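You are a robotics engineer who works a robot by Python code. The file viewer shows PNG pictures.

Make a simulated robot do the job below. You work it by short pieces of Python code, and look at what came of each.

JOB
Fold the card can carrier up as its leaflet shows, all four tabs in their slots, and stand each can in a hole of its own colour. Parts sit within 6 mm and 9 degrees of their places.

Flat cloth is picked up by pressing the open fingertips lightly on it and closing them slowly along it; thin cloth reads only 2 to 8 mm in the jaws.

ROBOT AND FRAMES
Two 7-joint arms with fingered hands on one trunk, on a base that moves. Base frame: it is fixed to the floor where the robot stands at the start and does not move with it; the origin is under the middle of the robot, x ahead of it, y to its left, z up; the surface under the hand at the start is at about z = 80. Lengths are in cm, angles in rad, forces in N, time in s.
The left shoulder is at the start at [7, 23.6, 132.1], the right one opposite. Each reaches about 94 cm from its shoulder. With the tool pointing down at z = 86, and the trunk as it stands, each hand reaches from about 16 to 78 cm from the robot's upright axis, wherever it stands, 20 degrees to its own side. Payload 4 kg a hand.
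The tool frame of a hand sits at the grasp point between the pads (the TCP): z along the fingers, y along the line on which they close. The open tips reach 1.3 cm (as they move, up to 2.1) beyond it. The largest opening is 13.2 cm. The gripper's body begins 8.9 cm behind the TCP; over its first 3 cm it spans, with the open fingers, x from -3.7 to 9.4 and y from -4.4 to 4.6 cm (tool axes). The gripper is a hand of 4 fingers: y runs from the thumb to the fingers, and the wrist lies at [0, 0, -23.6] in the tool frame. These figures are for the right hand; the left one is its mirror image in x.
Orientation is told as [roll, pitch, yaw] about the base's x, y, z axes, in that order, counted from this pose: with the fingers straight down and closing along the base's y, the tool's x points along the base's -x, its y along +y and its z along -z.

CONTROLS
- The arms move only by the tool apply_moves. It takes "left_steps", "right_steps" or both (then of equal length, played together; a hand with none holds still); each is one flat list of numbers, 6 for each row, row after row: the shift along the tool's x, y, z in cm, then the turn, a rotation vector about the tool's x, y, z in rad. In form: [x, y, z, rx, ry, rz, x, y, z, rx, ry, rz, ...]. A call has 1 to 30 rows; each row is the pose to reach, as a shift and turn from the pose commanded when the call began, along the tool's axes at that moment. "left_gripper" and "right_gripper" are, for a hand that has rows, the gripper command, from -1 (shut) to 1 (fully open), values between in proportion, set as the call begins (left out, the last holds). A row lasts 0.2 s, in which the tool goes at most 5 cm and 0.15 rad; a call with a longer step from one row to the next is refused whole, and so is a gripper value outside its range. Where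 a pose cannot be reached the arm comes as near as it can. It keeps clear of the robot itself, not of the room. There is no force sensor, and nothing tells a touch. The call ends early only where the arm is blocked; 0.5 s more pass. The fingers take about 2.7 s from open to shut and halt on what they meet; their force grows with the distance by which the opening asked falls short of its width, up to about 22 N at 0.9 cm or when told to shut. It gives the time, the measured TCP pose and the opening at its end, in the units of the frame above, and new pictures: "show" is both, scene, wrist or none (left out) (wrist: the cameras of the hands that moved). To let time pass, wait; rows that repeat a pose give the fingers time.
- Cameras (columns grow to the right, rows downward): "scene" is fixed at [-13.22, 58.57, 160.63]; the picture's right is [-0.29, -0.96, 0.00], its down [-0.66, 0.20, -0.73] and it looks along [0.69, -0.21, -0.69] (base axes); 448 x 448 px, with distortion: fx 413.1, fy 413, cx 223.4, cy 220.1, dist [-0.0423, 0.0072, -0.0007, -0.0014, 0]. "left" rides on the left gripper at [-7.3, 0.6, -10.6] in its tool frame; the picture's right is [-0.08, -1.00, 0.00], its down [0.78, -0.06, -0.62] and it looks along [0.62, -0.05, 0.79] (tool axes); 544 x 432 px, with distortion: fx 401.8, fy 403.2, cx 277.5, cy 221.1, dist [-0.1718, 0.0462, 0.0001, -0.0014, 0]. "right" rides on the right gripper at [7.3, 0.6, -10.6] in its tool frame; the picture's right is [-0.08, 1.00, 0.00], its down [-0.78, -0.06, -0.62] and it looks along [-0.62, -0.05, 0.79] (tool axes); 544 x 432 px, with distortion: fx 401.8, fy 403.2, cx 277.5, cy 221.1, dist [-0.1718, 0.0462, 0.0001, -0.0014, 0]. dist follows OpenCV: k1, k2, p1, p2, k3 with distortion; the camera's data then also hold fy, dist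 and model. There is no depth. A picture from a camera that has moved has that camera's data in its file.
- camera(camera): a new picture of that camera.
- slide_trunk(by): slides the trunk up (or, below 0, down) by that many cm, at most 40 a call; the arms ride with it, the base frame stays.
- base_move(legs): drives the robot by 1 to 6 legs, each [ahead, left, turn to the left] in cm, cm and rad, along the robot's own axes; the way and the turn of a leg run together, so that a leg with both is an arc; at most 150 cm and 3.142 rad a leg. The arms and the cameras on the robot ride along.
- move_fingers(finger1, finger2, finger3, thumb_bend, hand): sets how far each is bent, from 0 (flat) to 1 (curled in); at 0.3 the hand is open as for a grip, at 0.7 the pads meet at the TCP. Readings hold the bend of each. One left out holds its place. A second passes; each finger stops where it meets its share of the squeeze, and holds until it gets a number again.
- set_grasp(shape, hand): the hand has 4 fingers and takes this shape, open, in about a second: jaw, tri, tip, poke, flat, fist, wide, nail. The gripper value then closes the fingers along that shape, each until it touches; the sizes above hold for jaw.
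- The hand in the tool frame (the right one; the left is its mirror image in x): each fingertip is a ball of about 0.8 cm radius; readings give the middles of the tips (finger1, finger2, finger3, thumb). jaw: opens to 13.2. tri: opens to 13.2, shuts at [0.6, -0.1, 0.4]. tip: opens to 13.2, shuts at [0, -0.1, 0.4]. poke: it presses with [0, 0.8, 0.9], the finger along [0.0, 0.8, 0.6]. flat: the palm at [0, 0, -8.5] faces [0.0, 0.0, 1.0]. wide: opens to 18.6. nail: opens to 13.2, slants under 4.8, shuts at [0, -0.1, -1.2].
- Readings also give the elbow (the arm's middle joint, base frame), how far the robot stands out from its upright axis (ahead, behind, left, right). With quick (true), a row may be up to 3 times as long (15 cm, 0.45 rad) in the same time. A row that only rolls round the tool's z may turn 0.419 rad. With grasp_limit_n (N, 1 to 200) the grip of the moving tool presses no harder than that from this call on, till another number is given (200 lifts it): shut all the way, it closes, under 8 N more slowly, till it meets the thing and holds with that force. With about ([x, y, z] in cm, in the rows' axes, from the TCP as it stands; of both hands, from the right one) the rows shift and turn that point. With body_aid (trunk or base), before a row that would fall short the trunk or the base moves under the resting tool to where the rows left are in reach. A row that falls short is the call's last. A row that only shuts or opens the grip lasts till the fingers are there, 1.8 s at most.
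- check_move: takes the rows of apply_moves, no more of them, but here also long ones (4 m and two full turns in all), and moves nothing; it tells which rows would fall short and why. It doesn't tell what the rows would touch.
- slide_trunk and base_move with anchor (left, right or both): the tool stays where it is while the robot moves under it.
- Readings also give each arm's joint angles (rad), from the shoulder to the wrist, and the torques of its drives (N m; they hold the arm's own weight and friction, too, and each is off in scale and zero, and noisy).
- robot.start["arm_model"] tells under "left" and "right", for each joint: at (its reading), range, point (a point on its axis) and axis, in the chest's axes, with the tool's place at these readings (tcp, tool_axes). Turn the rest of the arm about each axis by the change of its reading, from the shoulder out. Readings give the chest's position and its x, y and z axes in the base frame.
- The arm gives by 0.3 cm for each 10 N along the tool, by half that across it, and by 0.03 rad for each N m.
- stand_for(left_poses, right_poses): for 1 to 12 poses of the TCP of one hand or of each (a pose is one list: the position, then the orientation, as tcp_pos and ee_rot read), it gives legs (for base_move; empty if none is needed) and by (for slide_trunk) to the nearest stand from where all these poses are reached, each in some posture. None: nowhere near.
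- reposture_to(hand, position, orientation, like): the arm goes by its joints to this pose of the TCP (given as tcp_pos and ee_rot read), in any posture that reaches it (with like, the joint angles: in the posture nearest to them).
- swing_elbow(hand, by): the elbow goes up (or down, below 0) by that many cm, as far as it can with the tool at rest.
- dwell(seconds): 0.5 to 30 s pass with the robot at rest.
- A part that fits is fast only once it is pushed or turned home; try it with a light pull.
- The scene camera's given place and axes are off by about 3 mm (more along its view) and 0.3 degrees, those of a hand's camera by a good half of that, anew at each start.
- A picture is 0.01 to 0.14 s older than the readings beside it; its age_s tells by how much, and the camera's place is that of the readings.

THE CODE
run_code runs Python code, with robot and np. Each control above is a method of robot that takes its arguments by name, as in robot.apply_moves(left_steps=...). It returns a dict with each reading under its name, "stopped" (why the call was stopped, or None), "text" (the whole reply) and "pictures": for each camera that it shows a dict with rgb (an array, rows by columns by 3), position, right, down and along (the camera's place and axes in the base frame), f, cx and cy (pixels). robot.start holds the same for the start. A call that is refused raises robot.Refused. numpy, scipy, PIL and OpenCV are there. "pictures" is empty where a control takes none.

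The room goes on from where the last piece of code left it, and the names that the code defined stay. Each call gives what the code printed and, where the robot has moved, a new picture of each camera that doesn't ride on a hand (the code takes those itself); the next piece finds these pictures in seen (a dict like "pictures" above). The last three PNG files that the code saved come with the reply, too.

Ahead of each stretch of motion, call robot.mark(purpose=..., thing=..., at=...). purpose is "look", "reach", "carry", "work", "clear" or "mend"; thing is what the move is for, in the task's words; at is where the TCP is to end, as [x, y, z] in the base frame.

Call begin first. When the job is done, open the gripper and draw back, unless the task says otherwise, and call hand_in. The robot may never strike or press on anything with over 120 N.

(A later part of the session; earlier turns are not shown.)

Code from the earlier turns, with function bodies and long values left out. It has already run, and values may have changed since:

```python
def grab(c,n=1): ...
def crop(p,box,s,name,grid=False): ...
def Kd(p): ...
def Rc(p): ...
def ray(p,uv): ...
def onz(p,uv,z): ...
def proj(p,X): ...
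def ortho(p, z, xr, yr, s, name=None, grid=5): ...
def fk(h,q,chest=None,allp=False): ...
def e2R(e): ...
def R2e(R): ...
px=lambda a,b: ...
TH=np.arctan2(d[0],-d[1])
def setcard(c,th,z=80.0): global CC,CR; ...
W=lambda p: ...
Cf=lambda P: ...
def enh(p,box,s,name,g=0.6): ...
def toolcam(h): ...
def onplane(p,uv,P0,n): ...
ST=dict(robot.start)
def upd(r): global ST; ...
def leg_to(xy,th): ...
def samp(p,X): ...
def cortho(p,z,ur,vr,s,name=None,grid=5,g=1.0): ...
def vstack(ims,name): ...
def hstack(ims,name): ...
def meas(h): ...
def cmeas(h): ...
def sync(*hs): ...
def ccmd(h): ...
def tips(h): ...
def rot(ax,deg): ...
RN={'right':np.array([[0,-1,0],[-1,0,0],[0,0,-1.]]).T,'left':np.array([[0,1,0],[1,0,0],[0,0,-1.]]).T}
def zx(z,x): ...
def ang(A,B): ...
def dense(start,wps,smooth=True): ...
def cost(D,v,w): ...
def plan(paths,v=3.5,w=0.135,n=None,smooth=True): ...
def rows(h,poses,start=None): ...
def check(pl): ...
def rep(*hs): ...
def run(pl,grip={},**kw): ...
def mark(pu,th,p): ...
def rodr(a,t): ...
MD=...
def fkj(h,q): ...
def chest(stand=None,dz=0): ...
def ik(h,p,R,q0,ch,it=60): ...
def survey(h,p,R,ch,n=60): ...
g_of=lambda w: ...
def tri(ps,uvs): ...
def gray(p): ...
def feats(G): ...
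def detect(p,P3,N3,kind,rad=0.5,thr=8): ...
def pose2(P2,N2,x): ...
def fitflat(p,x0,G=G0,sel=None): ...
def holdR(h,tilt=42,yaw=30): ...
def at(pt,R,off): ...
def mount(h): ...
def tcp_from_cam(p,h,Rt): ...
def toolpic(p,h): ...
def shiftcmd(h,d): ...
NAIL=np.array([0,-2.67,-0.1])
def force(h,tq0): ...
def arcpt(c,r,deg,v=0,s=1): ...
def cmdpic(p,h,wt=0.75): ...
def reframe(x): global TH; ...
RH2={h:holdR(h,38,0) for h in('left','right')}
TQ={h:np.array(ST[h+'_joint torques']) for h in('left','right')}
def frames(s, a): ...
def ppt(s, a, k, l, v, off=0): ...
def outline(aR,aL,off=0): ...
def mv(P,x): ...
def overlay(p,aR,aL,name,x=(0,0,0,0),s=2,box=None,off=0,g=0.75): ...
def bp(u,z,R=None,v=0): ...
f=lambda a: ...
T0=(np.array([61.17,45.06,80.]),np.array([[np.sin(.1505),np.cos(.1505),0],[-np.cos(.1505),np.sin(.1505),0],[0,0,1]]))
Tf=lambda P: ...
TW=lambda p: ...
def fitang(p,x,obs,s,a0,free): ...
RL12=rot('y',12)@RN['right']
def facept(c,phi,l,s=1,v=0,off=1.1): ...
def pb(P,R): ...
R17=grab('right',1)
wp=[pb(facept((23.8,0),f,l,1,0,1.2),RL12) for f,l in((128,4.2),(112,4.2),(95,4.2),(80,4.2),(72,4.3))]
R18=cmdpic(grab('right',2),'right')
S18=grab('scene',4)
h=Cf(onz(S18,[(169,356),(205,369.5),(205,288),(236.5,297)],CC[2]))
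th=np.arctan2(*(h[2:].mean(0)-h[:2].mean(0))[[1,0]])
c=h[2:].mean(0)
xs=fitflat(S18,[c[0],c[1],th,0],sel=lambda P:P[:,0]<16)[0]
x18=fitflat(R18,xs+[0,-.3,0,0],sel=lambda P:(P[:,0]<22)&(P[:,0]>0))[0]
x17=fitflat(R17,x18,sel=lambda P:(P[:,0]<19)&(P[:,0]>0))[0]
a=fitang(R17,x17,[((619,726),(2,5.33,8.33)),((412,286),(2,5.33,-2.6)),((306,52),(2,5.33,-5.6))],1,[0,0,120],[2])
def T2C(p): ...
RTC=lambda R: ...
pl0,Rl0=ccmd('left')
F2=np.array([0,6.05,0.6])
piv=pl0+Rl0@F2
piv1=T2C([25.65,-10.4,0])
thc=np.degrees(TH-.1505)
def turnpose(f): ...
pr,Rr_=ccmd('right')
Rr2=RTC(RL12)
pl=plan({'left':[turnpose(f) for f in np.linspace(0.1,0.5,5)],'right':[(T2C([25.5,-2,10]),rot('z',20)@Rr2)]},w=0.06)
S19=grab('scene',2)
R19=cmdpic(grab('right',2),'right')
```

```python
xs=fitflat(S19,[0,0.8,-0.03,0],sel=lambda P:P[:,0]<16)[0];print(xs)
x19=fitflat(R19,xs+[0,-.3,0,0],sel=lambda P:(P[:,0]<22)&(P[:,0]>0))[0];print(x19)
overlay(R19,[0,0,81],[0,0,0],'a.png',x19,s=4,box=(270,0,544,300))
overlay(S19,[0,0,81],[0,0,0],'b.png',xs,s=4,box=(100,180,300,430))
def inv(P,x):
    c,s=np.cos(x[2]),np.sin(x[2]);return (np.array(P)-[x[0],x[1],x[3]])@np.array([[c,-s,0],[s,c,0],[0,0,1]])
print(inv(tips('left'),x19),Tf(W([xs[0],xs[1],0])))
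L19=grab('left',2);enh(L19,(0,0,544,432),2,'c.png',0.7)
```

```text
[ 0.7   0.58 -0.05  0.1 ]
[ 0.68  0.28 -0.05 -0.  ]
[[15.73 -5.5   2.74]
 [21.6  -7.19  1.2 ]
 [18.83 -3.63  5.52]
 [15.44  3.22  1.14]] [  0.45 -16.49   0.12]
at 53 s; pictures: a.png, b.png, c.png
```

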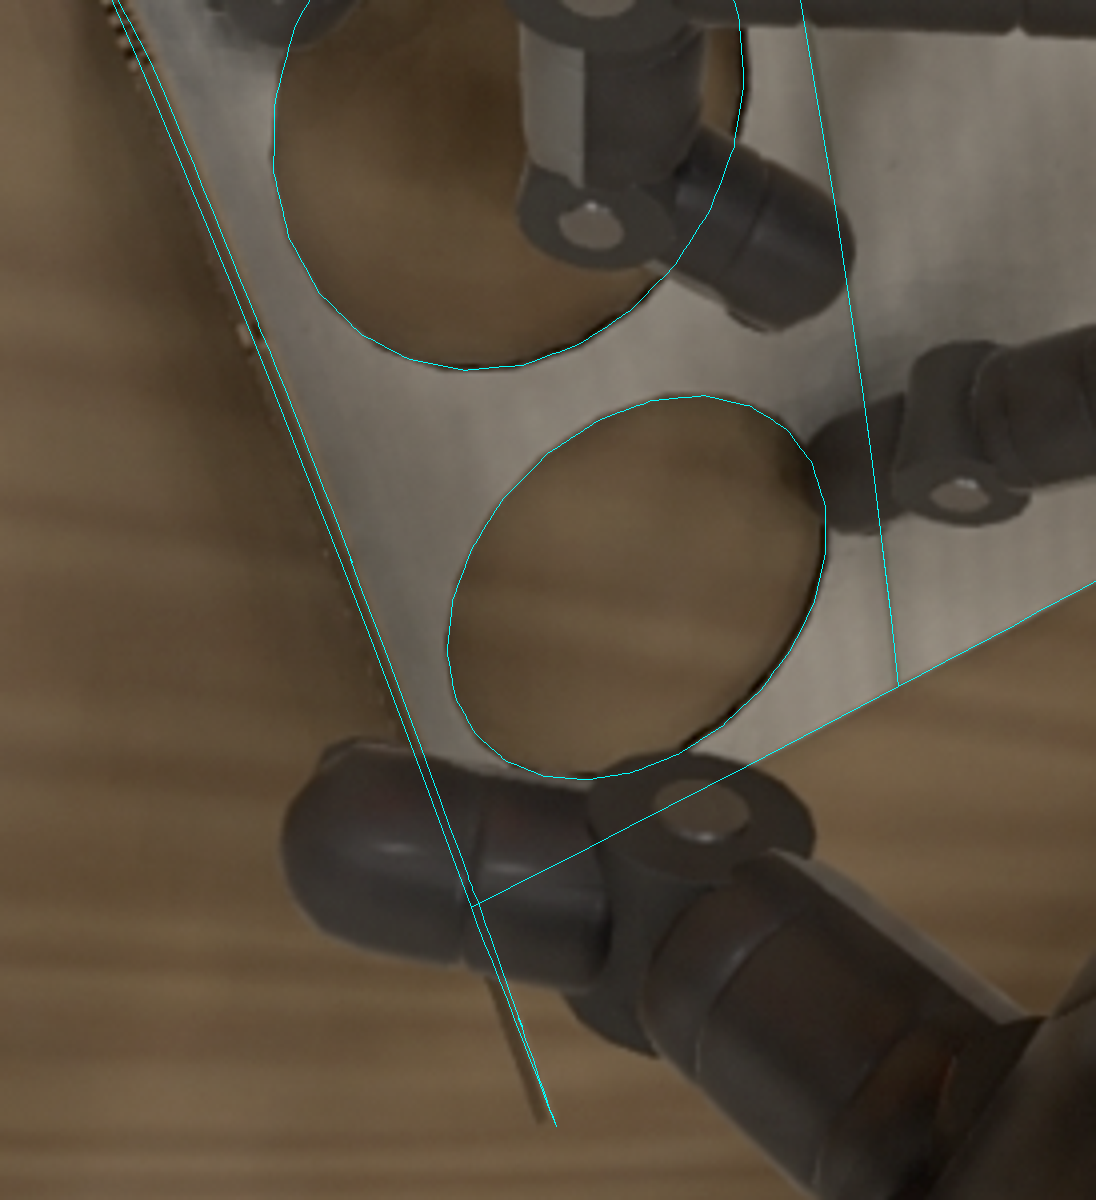

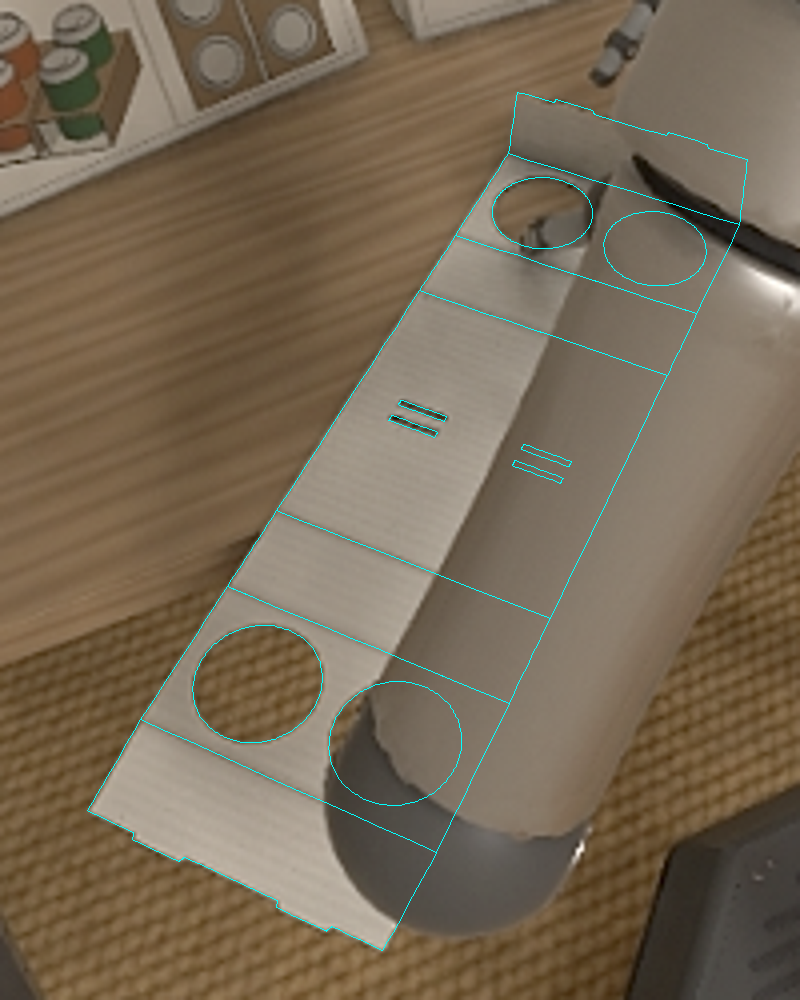

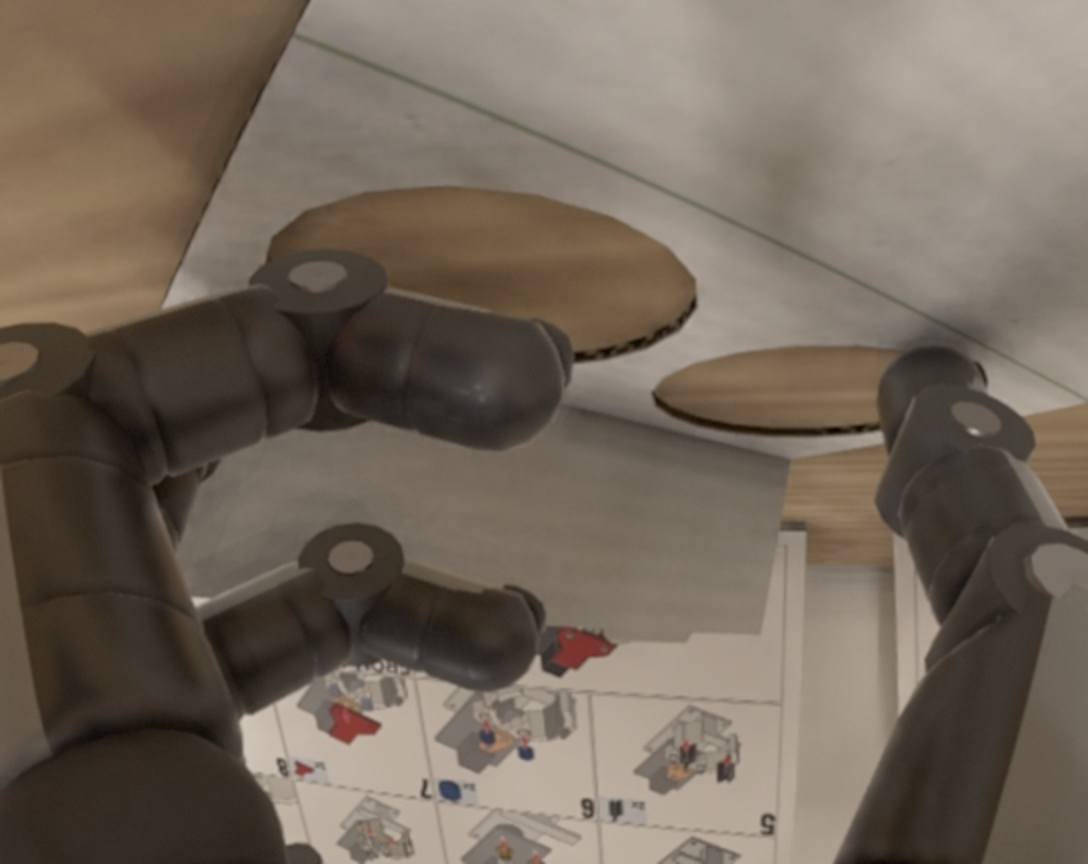

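```python
reframe([0.68,0.3,-0.05,0.1])
F2=np.array([0,5.8,0.58]);pl0,Rl0=ccmd('left');piv=pl0+Rl0@F2;piv[2]+=0.3
thc=np.degrees(TH-.1505);print(piv,thc)
Rl1=RTC(rot('y',5)@RH2['left'])
FB=np.array([0,2.8,-1.09])
mark('mend','card can carrier',at([22.3,6,2.7],RL12,FB))
pl=plan({'left':[(piv-(rot('z',-21.7)@Rl1)@F2,rot('z',-21.7)@Rl1),(piv-rot('z',-10)@Rl1@F2,rot('z',-10)@Rl1),(piv-Rl1@F2,Rl1)],'right':[(at([22.3,6,8.5],RL12,FB),RL12),(at([22.3,6,5.5],RL12,FB),RL12),(at([22.3,6,2.7],RL12,FB),RL12)]},v=2.5,w=0.1)
for p,R in pl['left']: print(p+R@F2,p+R@[0,-6.5,.5])
check(pl)
```

```text
[21.53 -7.71  0.54] 40.621797944013935
[21.57 -7.69  0.43] [15.56  3.03  0.83]
[21.54 -7.71  0.57] [15.78  3.11  1.64]
[21.67 -7.62  0.54] [15.36  2.88  1.68]
[21.64 -7.64  0.54] [14.72  2.46  1.68]
[21.55 -7.7   0.54] [14.05  1.99  1.68]
[21.53 -7.71  0.54] [13.47  1.52  1.68]
[21.53 -7.7   0.54] [12.94  1.03  1.68]
[21.53 -7.71  0.54] [12.44  0.5   1.68]
[21.53 -7.71  0.54] [12.2   0.23  1.68]
every row is in reach
left fingertips at the last pose, as now bent (base frame): [[51.2, 25.8, 82.8], [56.1, 22.2, 80.7], [54.9, 26.1, 85.6], [54.2, 34.1, 81.9]]
right fingertips at the last pose, as now bent (base frame): [[58.5, 35.0, 84.6], [65.5, 32.0, 82.9], [61.5, 38.5, 84.6], [69.8, 28.2, 81.8]]
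at 53 s; pictures: scene
```

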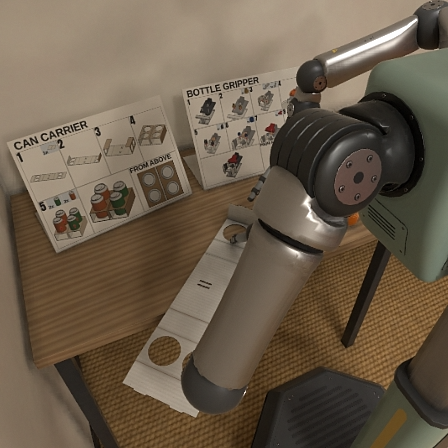

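```python
run(pl)
piv1=T2C([25.6,-10.4,0]);piv1[2]=piv[2]
hk=np.array([23.3,6,2.7])-piv
def swing(deg,f):
    Q=rot('z',-deg);c=piv+(piv1-piv)*f
    return (c-Rl1@F2,Rl1),(at(c+Q@hk,Q@RL12,FB),Q@RL12)
sw=[swing(d,f) for d,f in((0,0),(8,0),(16,0.1),(24,0.3),(32,0.55))]
pl=plan({'left':[s[0] for s in sw],'right':[s[1] for s in sw]},n=12)
# keep both hands in step
ds=np.linspace(0,32,11);pl={'left':[swing(d,0.55*(d/32)**2)[0] for d in ds],'right':[swing(d,0.55*(d/32)**2)[1] for d in ds]}
run(pl)
S20=grab('scene',2);R20=cmdpic(grab('right',2),'right');enh(R20,(0,0,544,432),2,'a.png')
```

```text
left tcp [16.84 -4.31  1.9 ] err [-0.1  -0.06  0.4 ] rerr [-0.57 -0.49  0.28] elbow [-21.77 -18.24  17.86] w 7.16 q [-0.159, 0.309, -1.03, 2.101, 1.4, -0.974, -1.984]
   tips(tool) [[-2.29, 1.15, -3.31], [-0.03, 6.08, 0.42], [2.27, 1.13, -3.22], [-0.02, -6.51, 0.49]] tq [0.62, -0.05, -0.24, 5.27, -0.39, -0.4, -0.26]
right tcp [24.87  6.01  1.07] err [0.06 0.01 0.02] rerr [ 0.06 -0.03 -0.03] elbow [ 35.67 -20.22  44.94] w 4.02 q [1.422, -0.236, -2.154, 0.899, -0.93, 0.387, 0.557]
   tips(tool) [[2.32, 10.23, -1.35], [0.04, 2.87, -1.09], [-2.33, 10.3, -1.3], [0.04, -3.03, -1.3]] tq [21.19, 0.01, 5.61, -1.23, 0.36, 0.54, -0.1]
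left tcp [18.15 -6.64  1.85] err [ 0.37 -0.33  0.35] rerr [-0.49 -0.82 -0.15] elbow [-20.66 -28.12  18.67] w 7.16 q [-0.37, 0.091, -0.824, 2.105, 1.213, -0.824, -2.128]
   tips(tool) [[-2.29, 1.15, -3.31], [0.02, 6.15, 0.59], [2.27, 1.13, -3.22], [-0.02, -6.51, 0.49]] tq [-0.67, -1.51, 0.82, 4.47, 0.56, 0.42, -0.22]
right tcp [33.27 -0.31  1.06] err [0.   0.12 0.01] rerr [ 0.07 -0.21 -0.23] elbow [ 46.79 -27.79  44.77] w 4.1 q [1.398, 0.173, -1.976, 1.314, -0.932, 0.049, 1.009]
   tips(tool) [[2.32, 10.23, -1.35], [-0.01, 2.96, -1.06], [-2.33, 10.3, -1.3], [0.04, -3.03, -1.3]] tq [21.29, 1.06, 7.25, 0.56, 0.48, 0.46, -0.08]
at 60 s; pictures: scene, a.png
```

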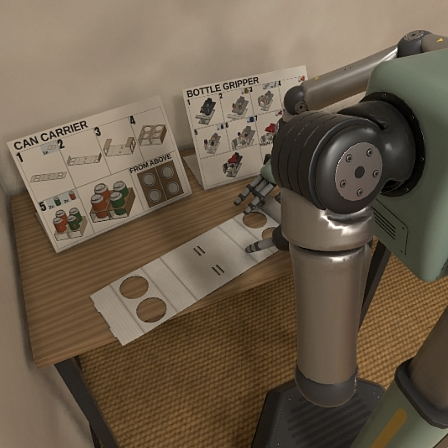

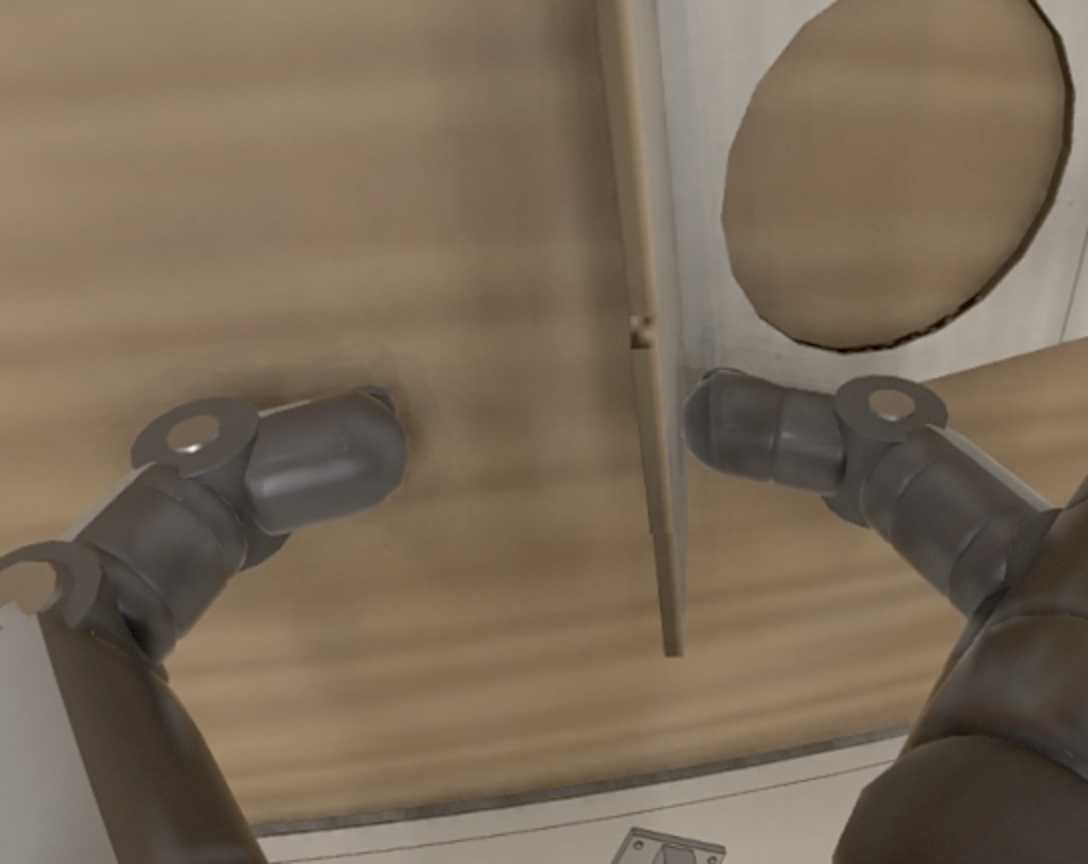

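```python
def scenefit(S,pts,sel=lambda P:P[:,0]<16):
    h=Cf(onz(S,pts,CC[2]));th=np.arctan2(*(h[2:].mean(0)-h[:2].mean(0))[[1,0]]);c=h[2:].mean(0)
    return fitflat(S,[c[0],c[1],th,0],sel=sel)[0]
xs=scenefit(S20,[(134,287),(151,309),(198,251),(217,270)]);print(xs,np.degrees(TH+xs[2]-.1505),Tf(W([xs[0],xs[1],0])))
print(inv(tips('left'),xs+[0,-.3,0,0]))
```

```text
[ 7.53  6.92 -0.49 -0.05] 12.635306413784063 [ 1.84 -6.55  0.22]
[[ 15.96 -10.75   3.  ]
 [ 21.64  -7.71   1.02]
 [ 16.93  -7.24   5.75]
 [  9.31  -5.01   1.97]]
at 60 s; pictures: none, as the robot has not moved
```

```python
ds=np.array([33.5,36.5,39.5,42.5,44.3]);fs=0.55+0.45*(ds-32)/12.3
mark('mend','card can carrier',swing(44.3,1)[1][0])
run({'left':[swing(d,f)[0] for d,f in zip(ds,fs)],'right':[swing(d,f)[1] for d,f in zip(ds,fs)]})
S21=grab('scene',3)
xs=fitflat(S21,[*T2C([3.7,-3,0])[:2],-np.radians(thc),0],sel=lambda P:P[:,0]<16)[0];print(xs,np.degrees(TH+xs[2]-.1505),Tf(W([xs[0],xs[1],0])))
overlay(S21,[0,0,81],[0,0,0],'b.png',xs,s=4,box=(70,170,320,340))
R21=cmdpic(grab('right',2),'right');L21=grab('left',2)
print(fitflat(R21,xs+[-.2,-.2,0,0],sel=lambda P:(P[:,0]<22)&(P[:,0]>0))[:3],fitflat(L21,xs+[-.4,-.1,0,0],sel=lambda P:(P[:,0]<22))[:3])
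overlay(R21,[0,0,81],[0,0,0],'a.png',xs);overlay(L21,[0,0,81],[0,0,0],'c.png',xs);
```

```text
left tcp [18.55 -8.1   1.82] err [ 0.08 -0.09  0.32] rerr [-0.44 -0.68  0.25] elbow [-19.77 -31.3   19.4 ] w 7.16 q [-0.428, 0.007, -0.799, 2.091, 1.189, -0.75, -2.182]
   tips(tool) [[-2.29, 1.15, -3.31], [-0.01, 6.61, 0.36], [2.27, 1.13, -3.22], [-0.02, -6.51, 0.49]] tq [-1.28, -4.57, -2.91, 4.76, -0.43, -0.42, -0.27]
right tcp [35.62 -4.66  0.94] err [-0.09 -0.01 -0.11] rerr [-0.06 -0.06 -0.07] elbow [ 50.61 -32.45  44.28] w 4.05 q [1.375, 0.346, -1.937, 1.508, -0.93, -0.086, 1.197]
   tips(tool) [[2.32, 10.23, -1.35], [-0.03, 2.8, -1.12], [-2.33, 10.3, -1.3], [0.04, -3.03, -1.3]] tq [20.59, 1.15, 8.57, 1.66, 0.36, 0.26, 0.01]
[13.89  8.65 -0.78 -0.18] -4.094651239257768 [ 5.53 -1.1   0.22]
(array([13.82,  8.53, -0.78, -0.08]), np.int64(11), np.float64(0.0045875324750586765)) (array([13.63,  8.77, -0.77, -0.3 ]), np.int64(35), np.float64(0.022695826430589587))
at 61 s; pictures: scene, b.png, a.png, c.png
```

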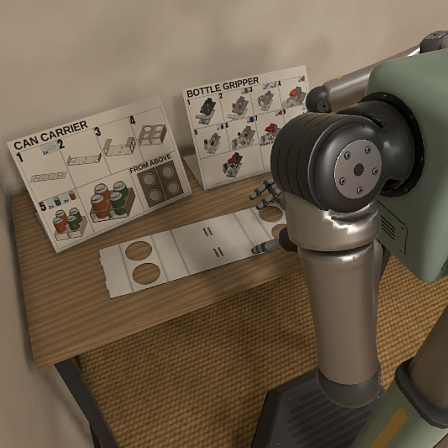

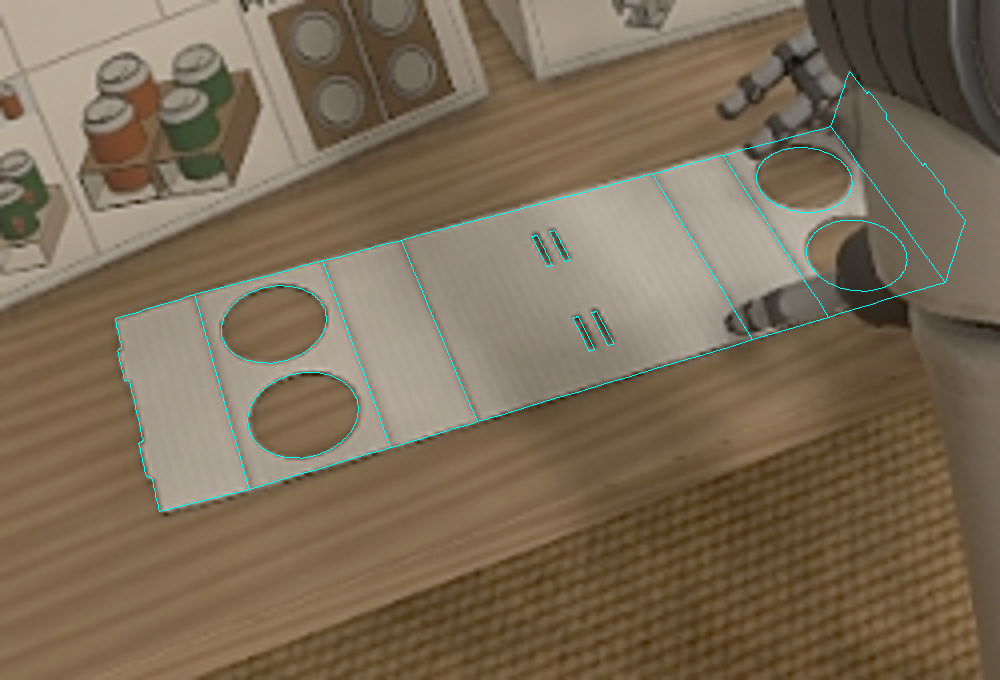

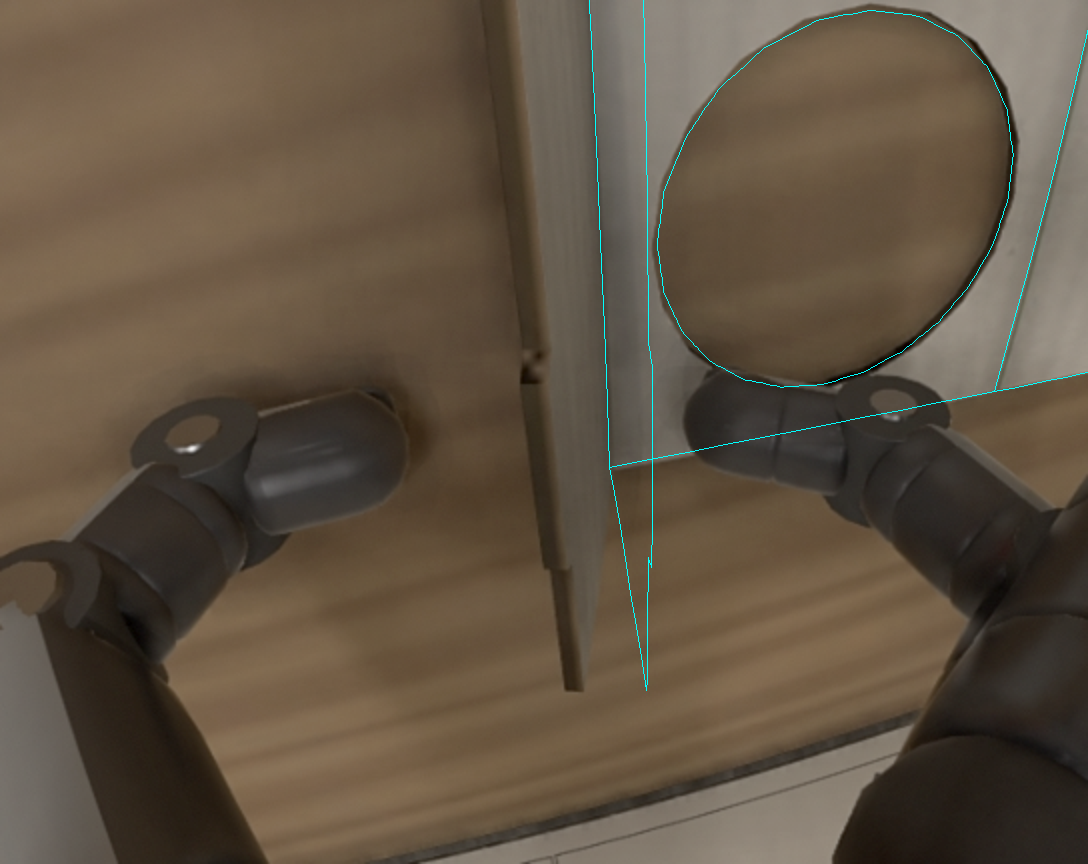

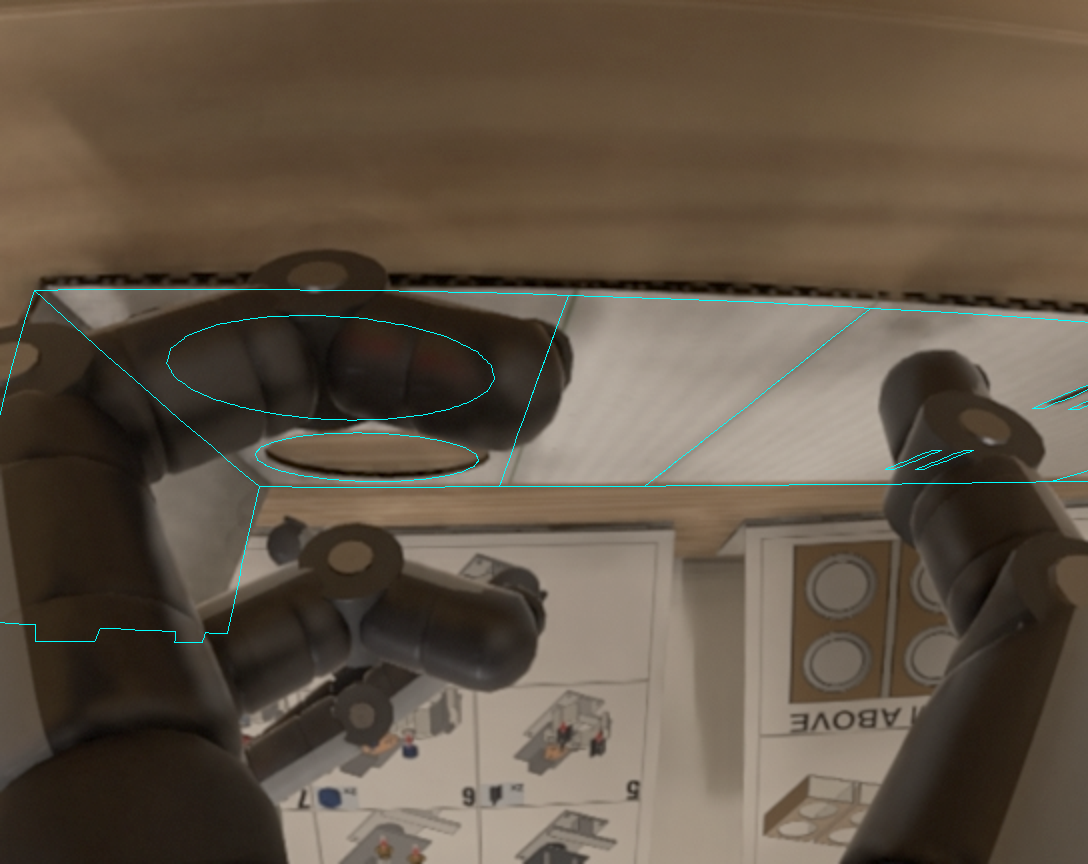

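```python
reframe([13.8,8.5,xs[2],-0.08])
print(CC,np.degrees(TH-.1505),tips('left'),tips('right'))
xr=fitflat(R21,[0,0,0,0],sel=lambda P:(P[:,0]<22.5)&(P[:,0]>0));print(xr[:3])
print(fitflat(S21,[0,0,0,0],sel=lambda P:P[:,0]<16)[:3],fitflat(L21,[0,0,0,0],sel=lambda P:(P[:,0]<22))[:3])
fitang(R21,xr[0],[((583,690),(2,5.33,8.33)),((571,570),(2,5.33,5.6)),((547,352),(2,5.33,2.6))],1,[0,0,80],[2])
print(ccmd('left'),force('left',TQ['left']))
```

```text
[60.75 39.36 80.14] -4.094651239257768 [[ 16.58 -12.19   3.  ]
 [ 21.59  -7.74   1.13]
 [ 16.48  -8.55   5.74]
 [  8.53  -8.66   1.98]] [[15.05  3.62  4.45]
 [22.26  6.01  2.69]
 [14.94  8.27  4.42]
 [28.    5.97  1.67]]
(array([0.01, 0.01, 0.  , 0.02]), np.int64(12), np.float64(0.006770790368988972))
(array([0.03, 0.25, 0.01, 0.02]), np.int64(145), np.float64(0.023967141280443884)) (array([-0.36,  0.34,  0.01, -0.27]), np.int64(30), np.float64(0.01269624814621935))
angles [ 0.    0.   71.03] res [-0.85  2.49 -0.82 -3.67  1.26 -3.46]
(array([14.93, -8.44,  1.58]), array([[-0.  ,  0.99, -0.11],
       [ 0.79,  0.07,  0.61],
       [ 0.61, -0.09, -0.79]])) [-10.5    1.37   6.93]
at 61 s; pictures: none, as the robot has not moved
```

```python
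F2=np.array([0,6.0,0.55])
RHd={'left':rot('y',-0.8)@holdR('left',38,0),'right':rot('y',0.8)@holdR('right',38,0)}
def hold(h,u,z,v=-8.1): return (at([u,v,z],RHd[h],F2),RHd[h])
p,R=ccmd('left')
mark('mend','hold right top panel',hold('left',19.7,1.7)[0])
pl=plan({'left':[(p+[0,0,1.3],R),hold('left',19.7,1.7)],'right':[pb(facept((23.75,0),62,4.0,1,-0.5,1.1),RL12)]},v=1.5)
run(pl);print(tips('left'));TQ={h:np.array(ST[h+'_joint torques']) for h in('left','right')}
mark('work','over-bend right end flap',hold('left',19.7,0.45)[0])
run(plan({'left':[hold('left',19.7,0.45)]},n=3));print(tips('left'),force('left',TQ['left']))
L22=grab('left',2);R22=cmdpic(grab('right',2),'right')
overlay(R22,[0,0,71],[0,0,0],'a.png');overlay(L22,[0,0,71],[0,0,0],'c.png');
```

```text
left tcp [13.79 -8.47  1.99] err [ 0.09 -0.03 -0.06] rerr [-0.01  0.17  0.11] elbow [ -1.21 -53.07  19.67] w 7.16 q [-0.456, 0.154, -0.742, 2.182, 0.962, -0.881, -1.969]
   tips(tool) [[-2.29, 1.15, -3.31], [0.0, 5.94, 0.61], [2.27, 1.13, -3.22], [-0.02, -6.51, 0.49]] tq [-0.5, -1.8, -0.51, 8.26, -0.45, 0.7, 0.06]
right tcp [23.38 -0.39  2.27] err [ 0.04  0.11 -0.17] rerr [ 0.17 -0.14 -0.06] elbow [55.49 -3.41 43.96] w 4.1 q [1.375, 0.367, -1.927, 1.737, -0.965, -0.216, 1.374]
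   tips(tool) [[2.32, 10.23, -1.35], [-0.03, 2.99, -1.08], [-2.33, 10.3, -1.3], [0.04, -3.03, -1.3]] tq [19.12, 0.72, 8.34, 2.53, 0.51, 0.38, -0.1]
[[ 14.93 -12.31   3.2 ]
 [ 19.73  -8.09   1.57]
 [ 14.88  -8.66   5.94]
 [  7.28  -8.2    1.52]]
left tcp [13.93 -8.34  1.42] err [0.23 0.09 0.62] rerr [ 0.57 -0.19 -0.06] elbow [ -1.66 -53.19  19.57] w 7.52 q [-0.456, 0.171, -0.731, 2.162, 0.904, -0.867, -1.899]
   tips(tool) [[-2.29, 1.15, -3.31], [0.01, 5.73, 0.58], [2.27, 1.13, -3.22], [-0.04, -6.92, 0.33]] tq [-3.45, 0.11, -0.13, 2.8, 0.31, -0.86, -0.12]
[[ 15.05 -12.2    2.6 ]
 [ 19.67  -7.98   1.07]
 [ 14.99  -8.58   5.37]
 [  7.02  -8.16   1.02]] [ 0.29 -1.68 12.97]
at 64 s; pictures: scene, a.png, c.png
```

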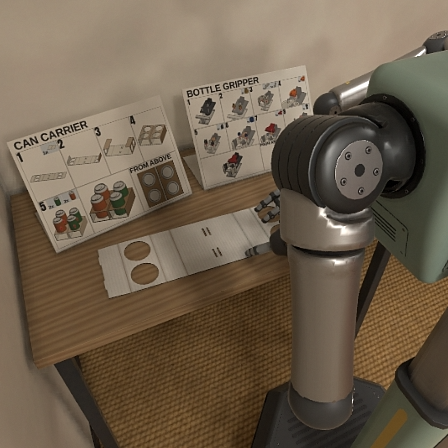

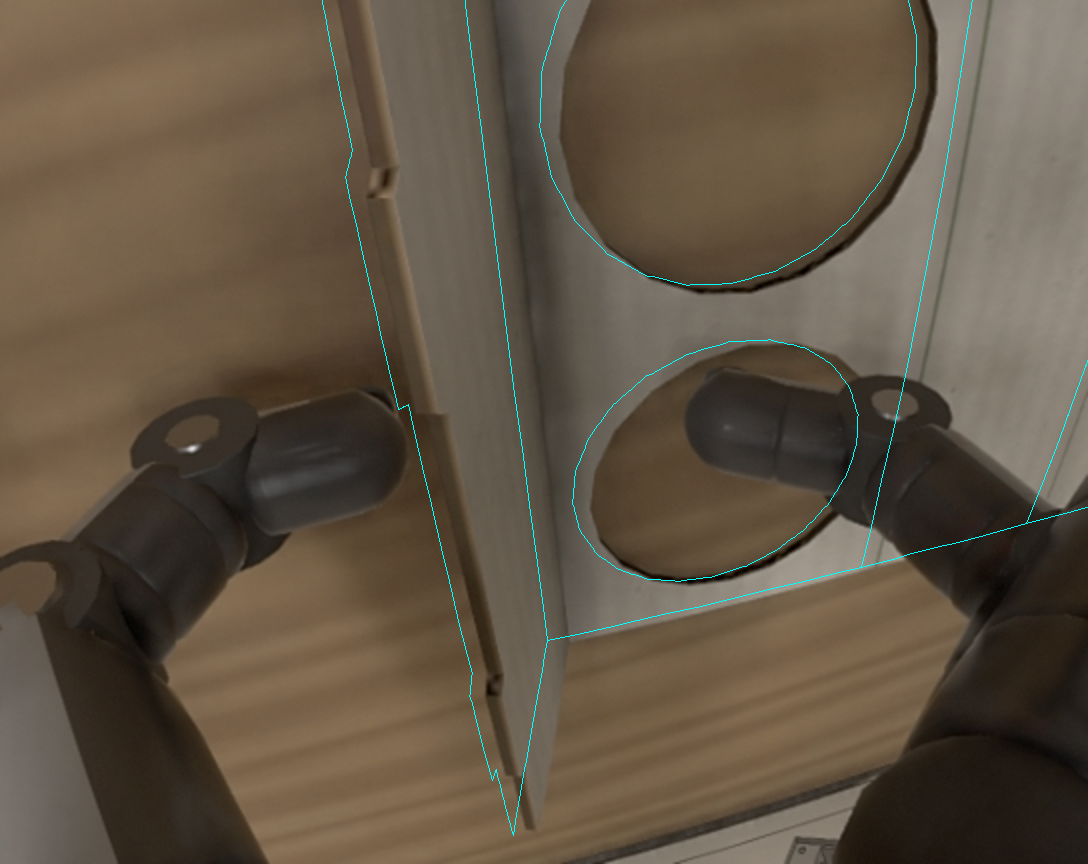

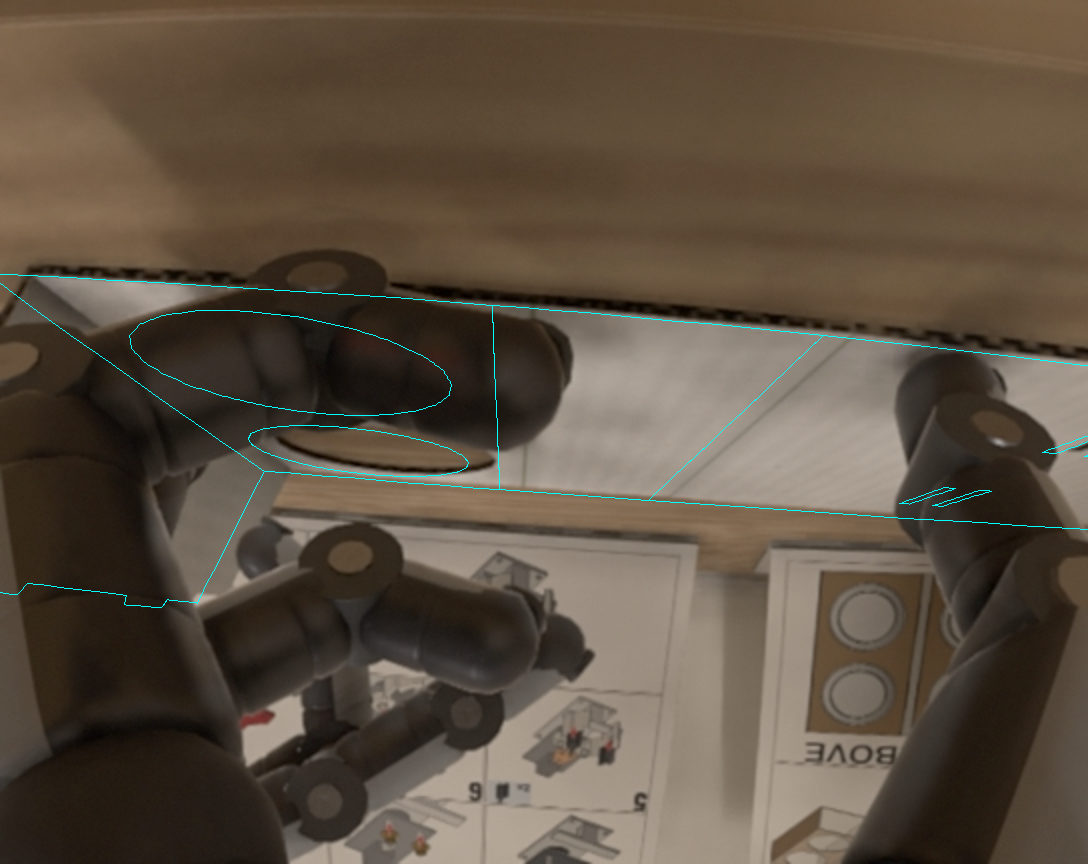

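```python
x=fitflat(R22,[-.4,0,0,0],sel=lambda P:(P[:,0]<22.5)&(P[:,0]>0))[0];print(x,fitflat(grab('scene',3),[-.4,0.2,0,0],sel=lambda P:P[:,0]<16)[0])
reframe([x[0],x[1],x[2],0])
wp=[pb(facept((23.75,0),f,l,1,-0.8,o_),RL12) for f,l,o_ in((72,4.3,1.1),(85,4.35,1.1),(98,4.3,1.1),(110,4.3,1.15),(120,4.3,1.2),(128,4.3,1.27),(133,4.3,1.3),(135,4.3,1.3))]
mark('work','over-bend right end flap',wp[-1][0])
run({'right':wp});print('F',force('right',TQ['right']))
R23=grab('right',1)
wp=[pb(facept((23.75,0),f,l,1,-0.8,1.2),RL12) for f,l in((126,4.3),(112,4.3),(95,4.3),(80,4.3),(72,4.4))]
run({'right':wp});print('F',force('right',TQ['right']))
R24=cmdpic(grab('right',2),'right')
x23=fitflat(R23,[0,0,0,0.],sel=lambda P:(P[:,0]<19)&(P[:,0]>0))[0];print(x23)
x24=fitflat(R24,[0,0,0,0.],sel=lambda P:(P[:,0]<22)&(P[:,0]>0))[0];print(x24)
overlay(R23,[0,0,133],[0,0,0],'a.png',x23);overlay(R24,[0,0,88],[0,0,0],'b.png',x24);
```

```text
[-0.43  0.09  0.01  0.02] [-0.3   0.33  0.01  0.02]
right tcp [18.51 -0.83  3.28] err [ 0.15 -0.03 -0.11] rerr [ 0.17 -0.25  0.09] elbow [51.13 -2.87 44.47] w 4.19 q [1.377, 0.225, -1.897, 1.642, -1.007, -0.192, 1.428]
   tips(tool) [[2.32, 10.23, -1.35], [-0.03, 2.99, -1.08], [-2.33, 10.3, -1.3], [0.0, -3.09, -1.26]] tq [18.91, -1.26, 9.54, 2.83, 1.69, 0.39, 0.01]
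F [ 4.44 -0.26  1.46]
right tcp [23.08 -0.82  3.12] err [ 0.09 -0.02 -0.12] rerr [ 0.17 -0.14  0.09] elbow [55.44 -3.7  44.75] w 4.06 q [1.382, 0.347, -1.923, 1.726, -0.972, -0.204, 1.377]
   tips(tool) [[2.32, 10.23, -1.35], [-0.03, 2.99, -1.08], [-2.33, 10.3, -1.3], [-0.05, -2.99, -1.27]] tq [19.41, 1.2, 8.34, 2.47, 0.62, 0.28, -0.07]
F [-0.57 -0.28 -0.53]
[ 0.06 -0.21  0.   -0.21]
[-0.07 -0.04  0.   -0.03]
at 68 s; pictures: scene, a.png, b.png
```

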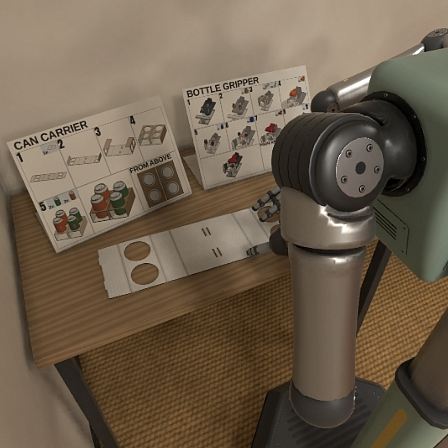

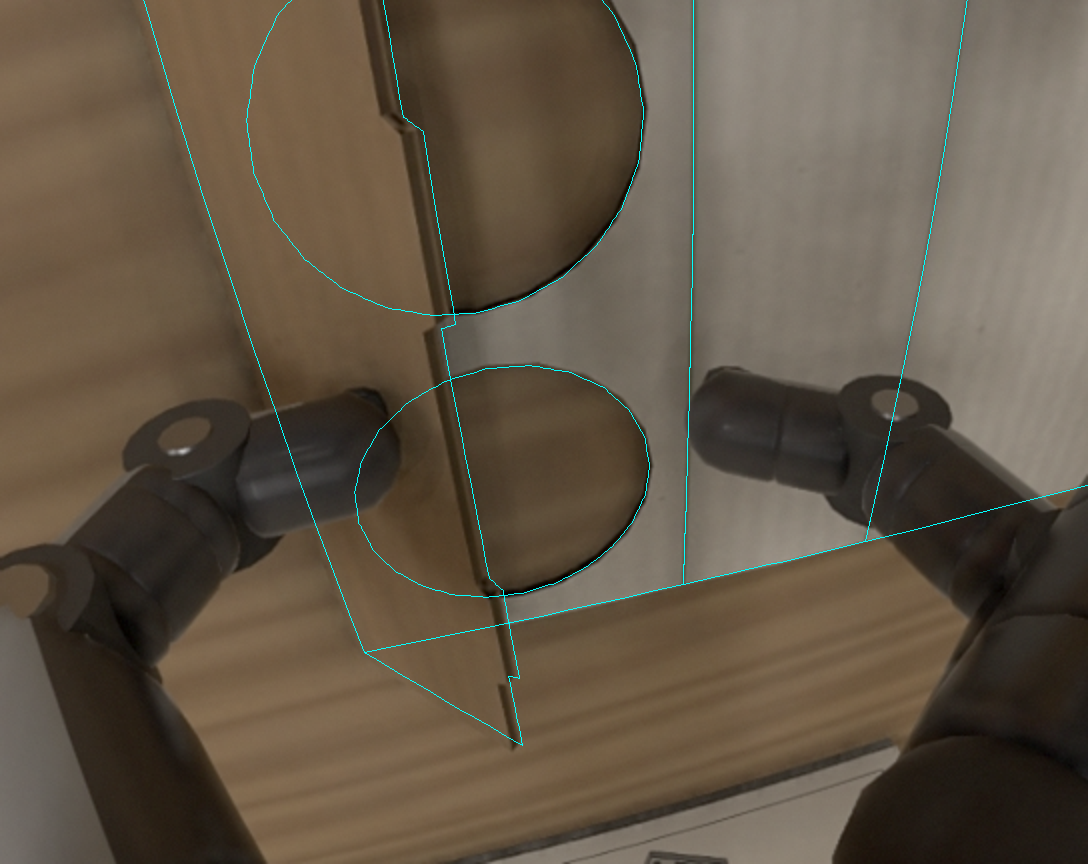

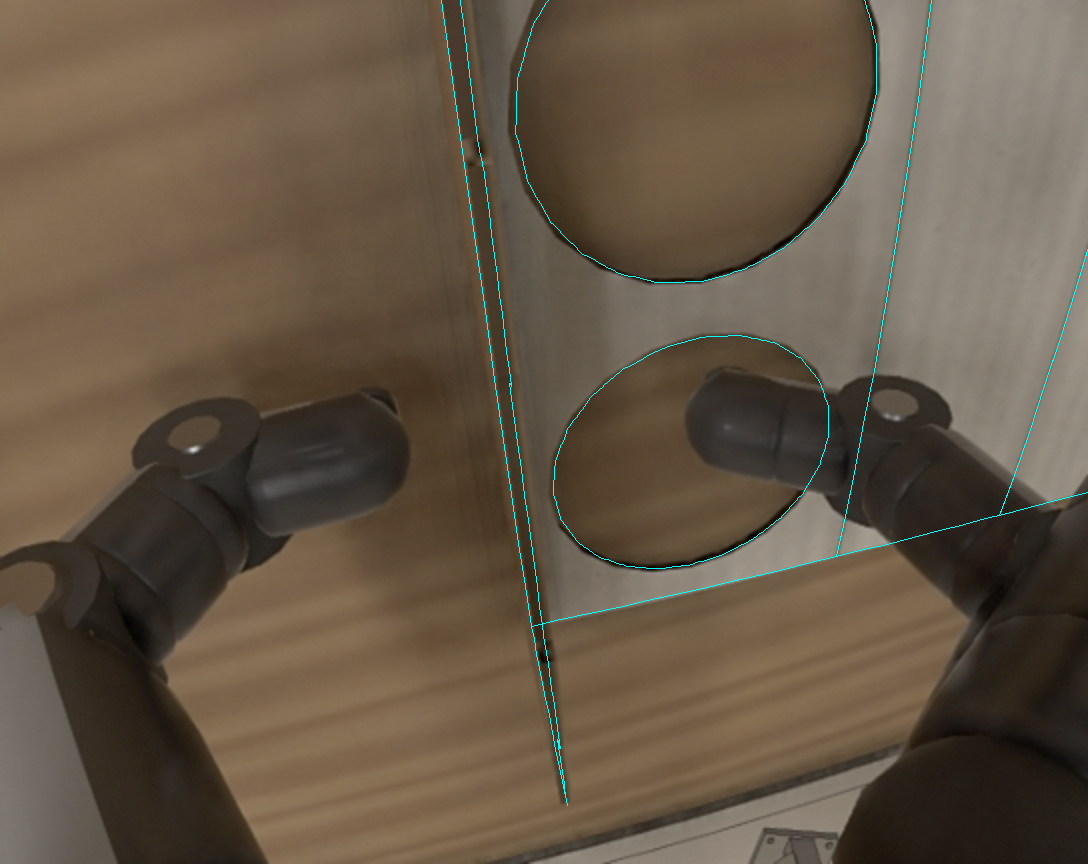

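```python
reframe([x24[0],x24[1],x24[2],0])
print('card in table frame',Tf(CC),np.degrees(TH-.1505))
def chestT(u,v,dz=0,hd=0): return T2C([u,v+0.4,52.1+dz]),RTC(rot('z',90+hd))
def simpath(h,pl,q0,ch,every=3):
    q=np.array(q0);o=[]
    for i,(p,R) in enumerate(pl):
        q,e,pts=ik(h,p,R,q,ch);rg=MD[h][3]
        if i%every==0 or i==len(pl)-1: print('  ',i,'e %.1f'%e,q,'elbow(T)',Tf(W(pts[3])),'wrist(T)',Tf(W(pts[4])))
    return q
RLl=rot('y',-7)@RN['left'];RL12l=rot('y',-12)@RN['left'];RL30l=rot('y',-30)@RN['left'];RL30=rot('y',30)@RN['right']
TB=np.array([0,-7.58,0.4])
def hR(t): return rot('y',0.8)@holdR('right',t,0)
for st in((15,-48),(13,-50),(17,-46)):
    ch=chestT(*st);print('STAND',st)
    for k,(h,p,R) in {'Lnail':('left',at([-29,-2,-.3],RLl,NAIL),RLl),'L30':('left',at([-24.8,0,0.8],RL30l,TB),RL30l),'L30b':('left',at([-14.6,0,7.8],RL30l,TB),RL30l),
       'Rhold':('right',at([-19.7,-8.1,.5],hR(38),F2),hR(38)),'Rhold3':('right',at([-12.6,-8.1,.5],hR(46),F2),hR(46)),'Lhold3':('left',at([12.6,-8.1,.5],holdR('left',46,0),F2),holdR('left',46,0))}.items():
        print(' ',k,survey(h,p,R,ch,25).split('flip')[0].strip())
```

```text
card in table frame [ 5.08 -1.19  0.14] -3.603323658323706
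STAND (15, -48)
  Lnail nat margin 0.47 q [ 1.44  1.02 -2.1   1.63 -0.88  0.    0.53] elbow [-40.41 -22.27  47.9 ] elbow-u range -41..-7
  L30 nat margin 0.54 q [ 1.22  1.08 -1.7   1.59 -0.92  0.31  0.43] elbow [-41.31 -24.71  45.15] elbow-u range -41..-16
  L30b nat margin 0.54 q [ 1.4   1.01 -1.75  1.85 -0.92  0.21  0.77] elbow [-40.13 -21.82  47.98] elbow-u range -40..-8
  Rhold nat margin 0.11 q [ 0.61 -0.29 -1.72  1.25  0.13 -1.57  0.07] elbow [ 21.94 -20.2   25.28] elbow-u range 18..22
  Rhold3 nat margin 0.27 q [ 0.73 -0.13 -1.86  1.49 -0.2  -1.67  0.54] elbow [ 27.09 -16.04  26.13] elbow-u range 20..27
  Lhold3 nat margin 0.50 q [-0.42  0.12 -0.86  2.01  0.95 -0.63 -1.85] elbow [-12.04 -53.06  19.44] elbow-u range -22..-9
STAND (13, -50)
  Lnail nat margin 0.38 q [ 1.15  0.99 -1.64  1.55 -1.09 -0.1   0.45] elbow [-41.48 -24.82  43.14] elbow-u range -41..-5
  L30 nat margin 0.65 q [ 1.37  1.   -1.9   1.56 -0.81  0.36  0.52] elbow [-41.77 -23.88  46.77] elbow-u range -42..-18
  L30b nat margin 0.44 q [ 1.28  0.94 -1.57  1.77 -1.02  0.18  0.75] elbow [-40.43 -22.33  45.51] elbow-u range -40..-8
  Rhold nat margin 0.17 q [ 0.64 -0.23 -1.65  1.3  -0.13 -1.55  0.26] elbow [ 21.96 -20.79  25.4 ] elbow-u range 16..22
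  Rhold3 nat margin 0.33 q [ 0.77 -0.07 -1.94  1.53  0.23 -1.64  0.2 ] elbow [ 27.13 -16.9   26.65] elbow-u range 18..27
  Lhold3 nat margin 0.45 q [ 0.98  0.33 -2.02  1.97 -0.7  -1.56  1.08] elbow [-23.09 -15.98  32.14] elbow-u range -23..3
STAND (17, -46)
  Lnail nat margin 0.48 q [ 1.24  1.13 -1.82  1.65 -0.99 -0.07  0.42] elbow [-40.23 -23.95  45.66] elbow-u range -40..-7
  L30 nat margin 0.45 q [ 1.04  1.15 -1.46  1.61 -1.02  0.27  0.35] elbow [-40.45 -25.52  43.65] elbow-u range -40..-12
  L30b nat margin 0.57 q [ 1.45  1.09 -1.83  1.91 -0.89  0.22  0.75] elbow [-39.63 -21.77  49.03] elbow-u range -40..-2
  Rhold nat margin 0.05 q [ 0.6  -0.35 -1.74  1.19  0.09 -1.58  0.13] elbow [ 21.81 -19.24  25.67] elbow-u range 20..22
  Rhold3 nat margin 0.20 q [ 0.72 -0.2  -1.95  1.44  0.11 -1.69  0.32] elbow [ 26.83 -14.91  26.14] elbow-u range 21..27
  Lhold3 nat margin 0.45 q [-0.43  0.23 -0.92  2.07  1.   -0.64 -1.79] elbow [-13.96 -51.29  19.91] elbow-u range -21..7
at 68 s; pictures: none, as the robot has not moved
```

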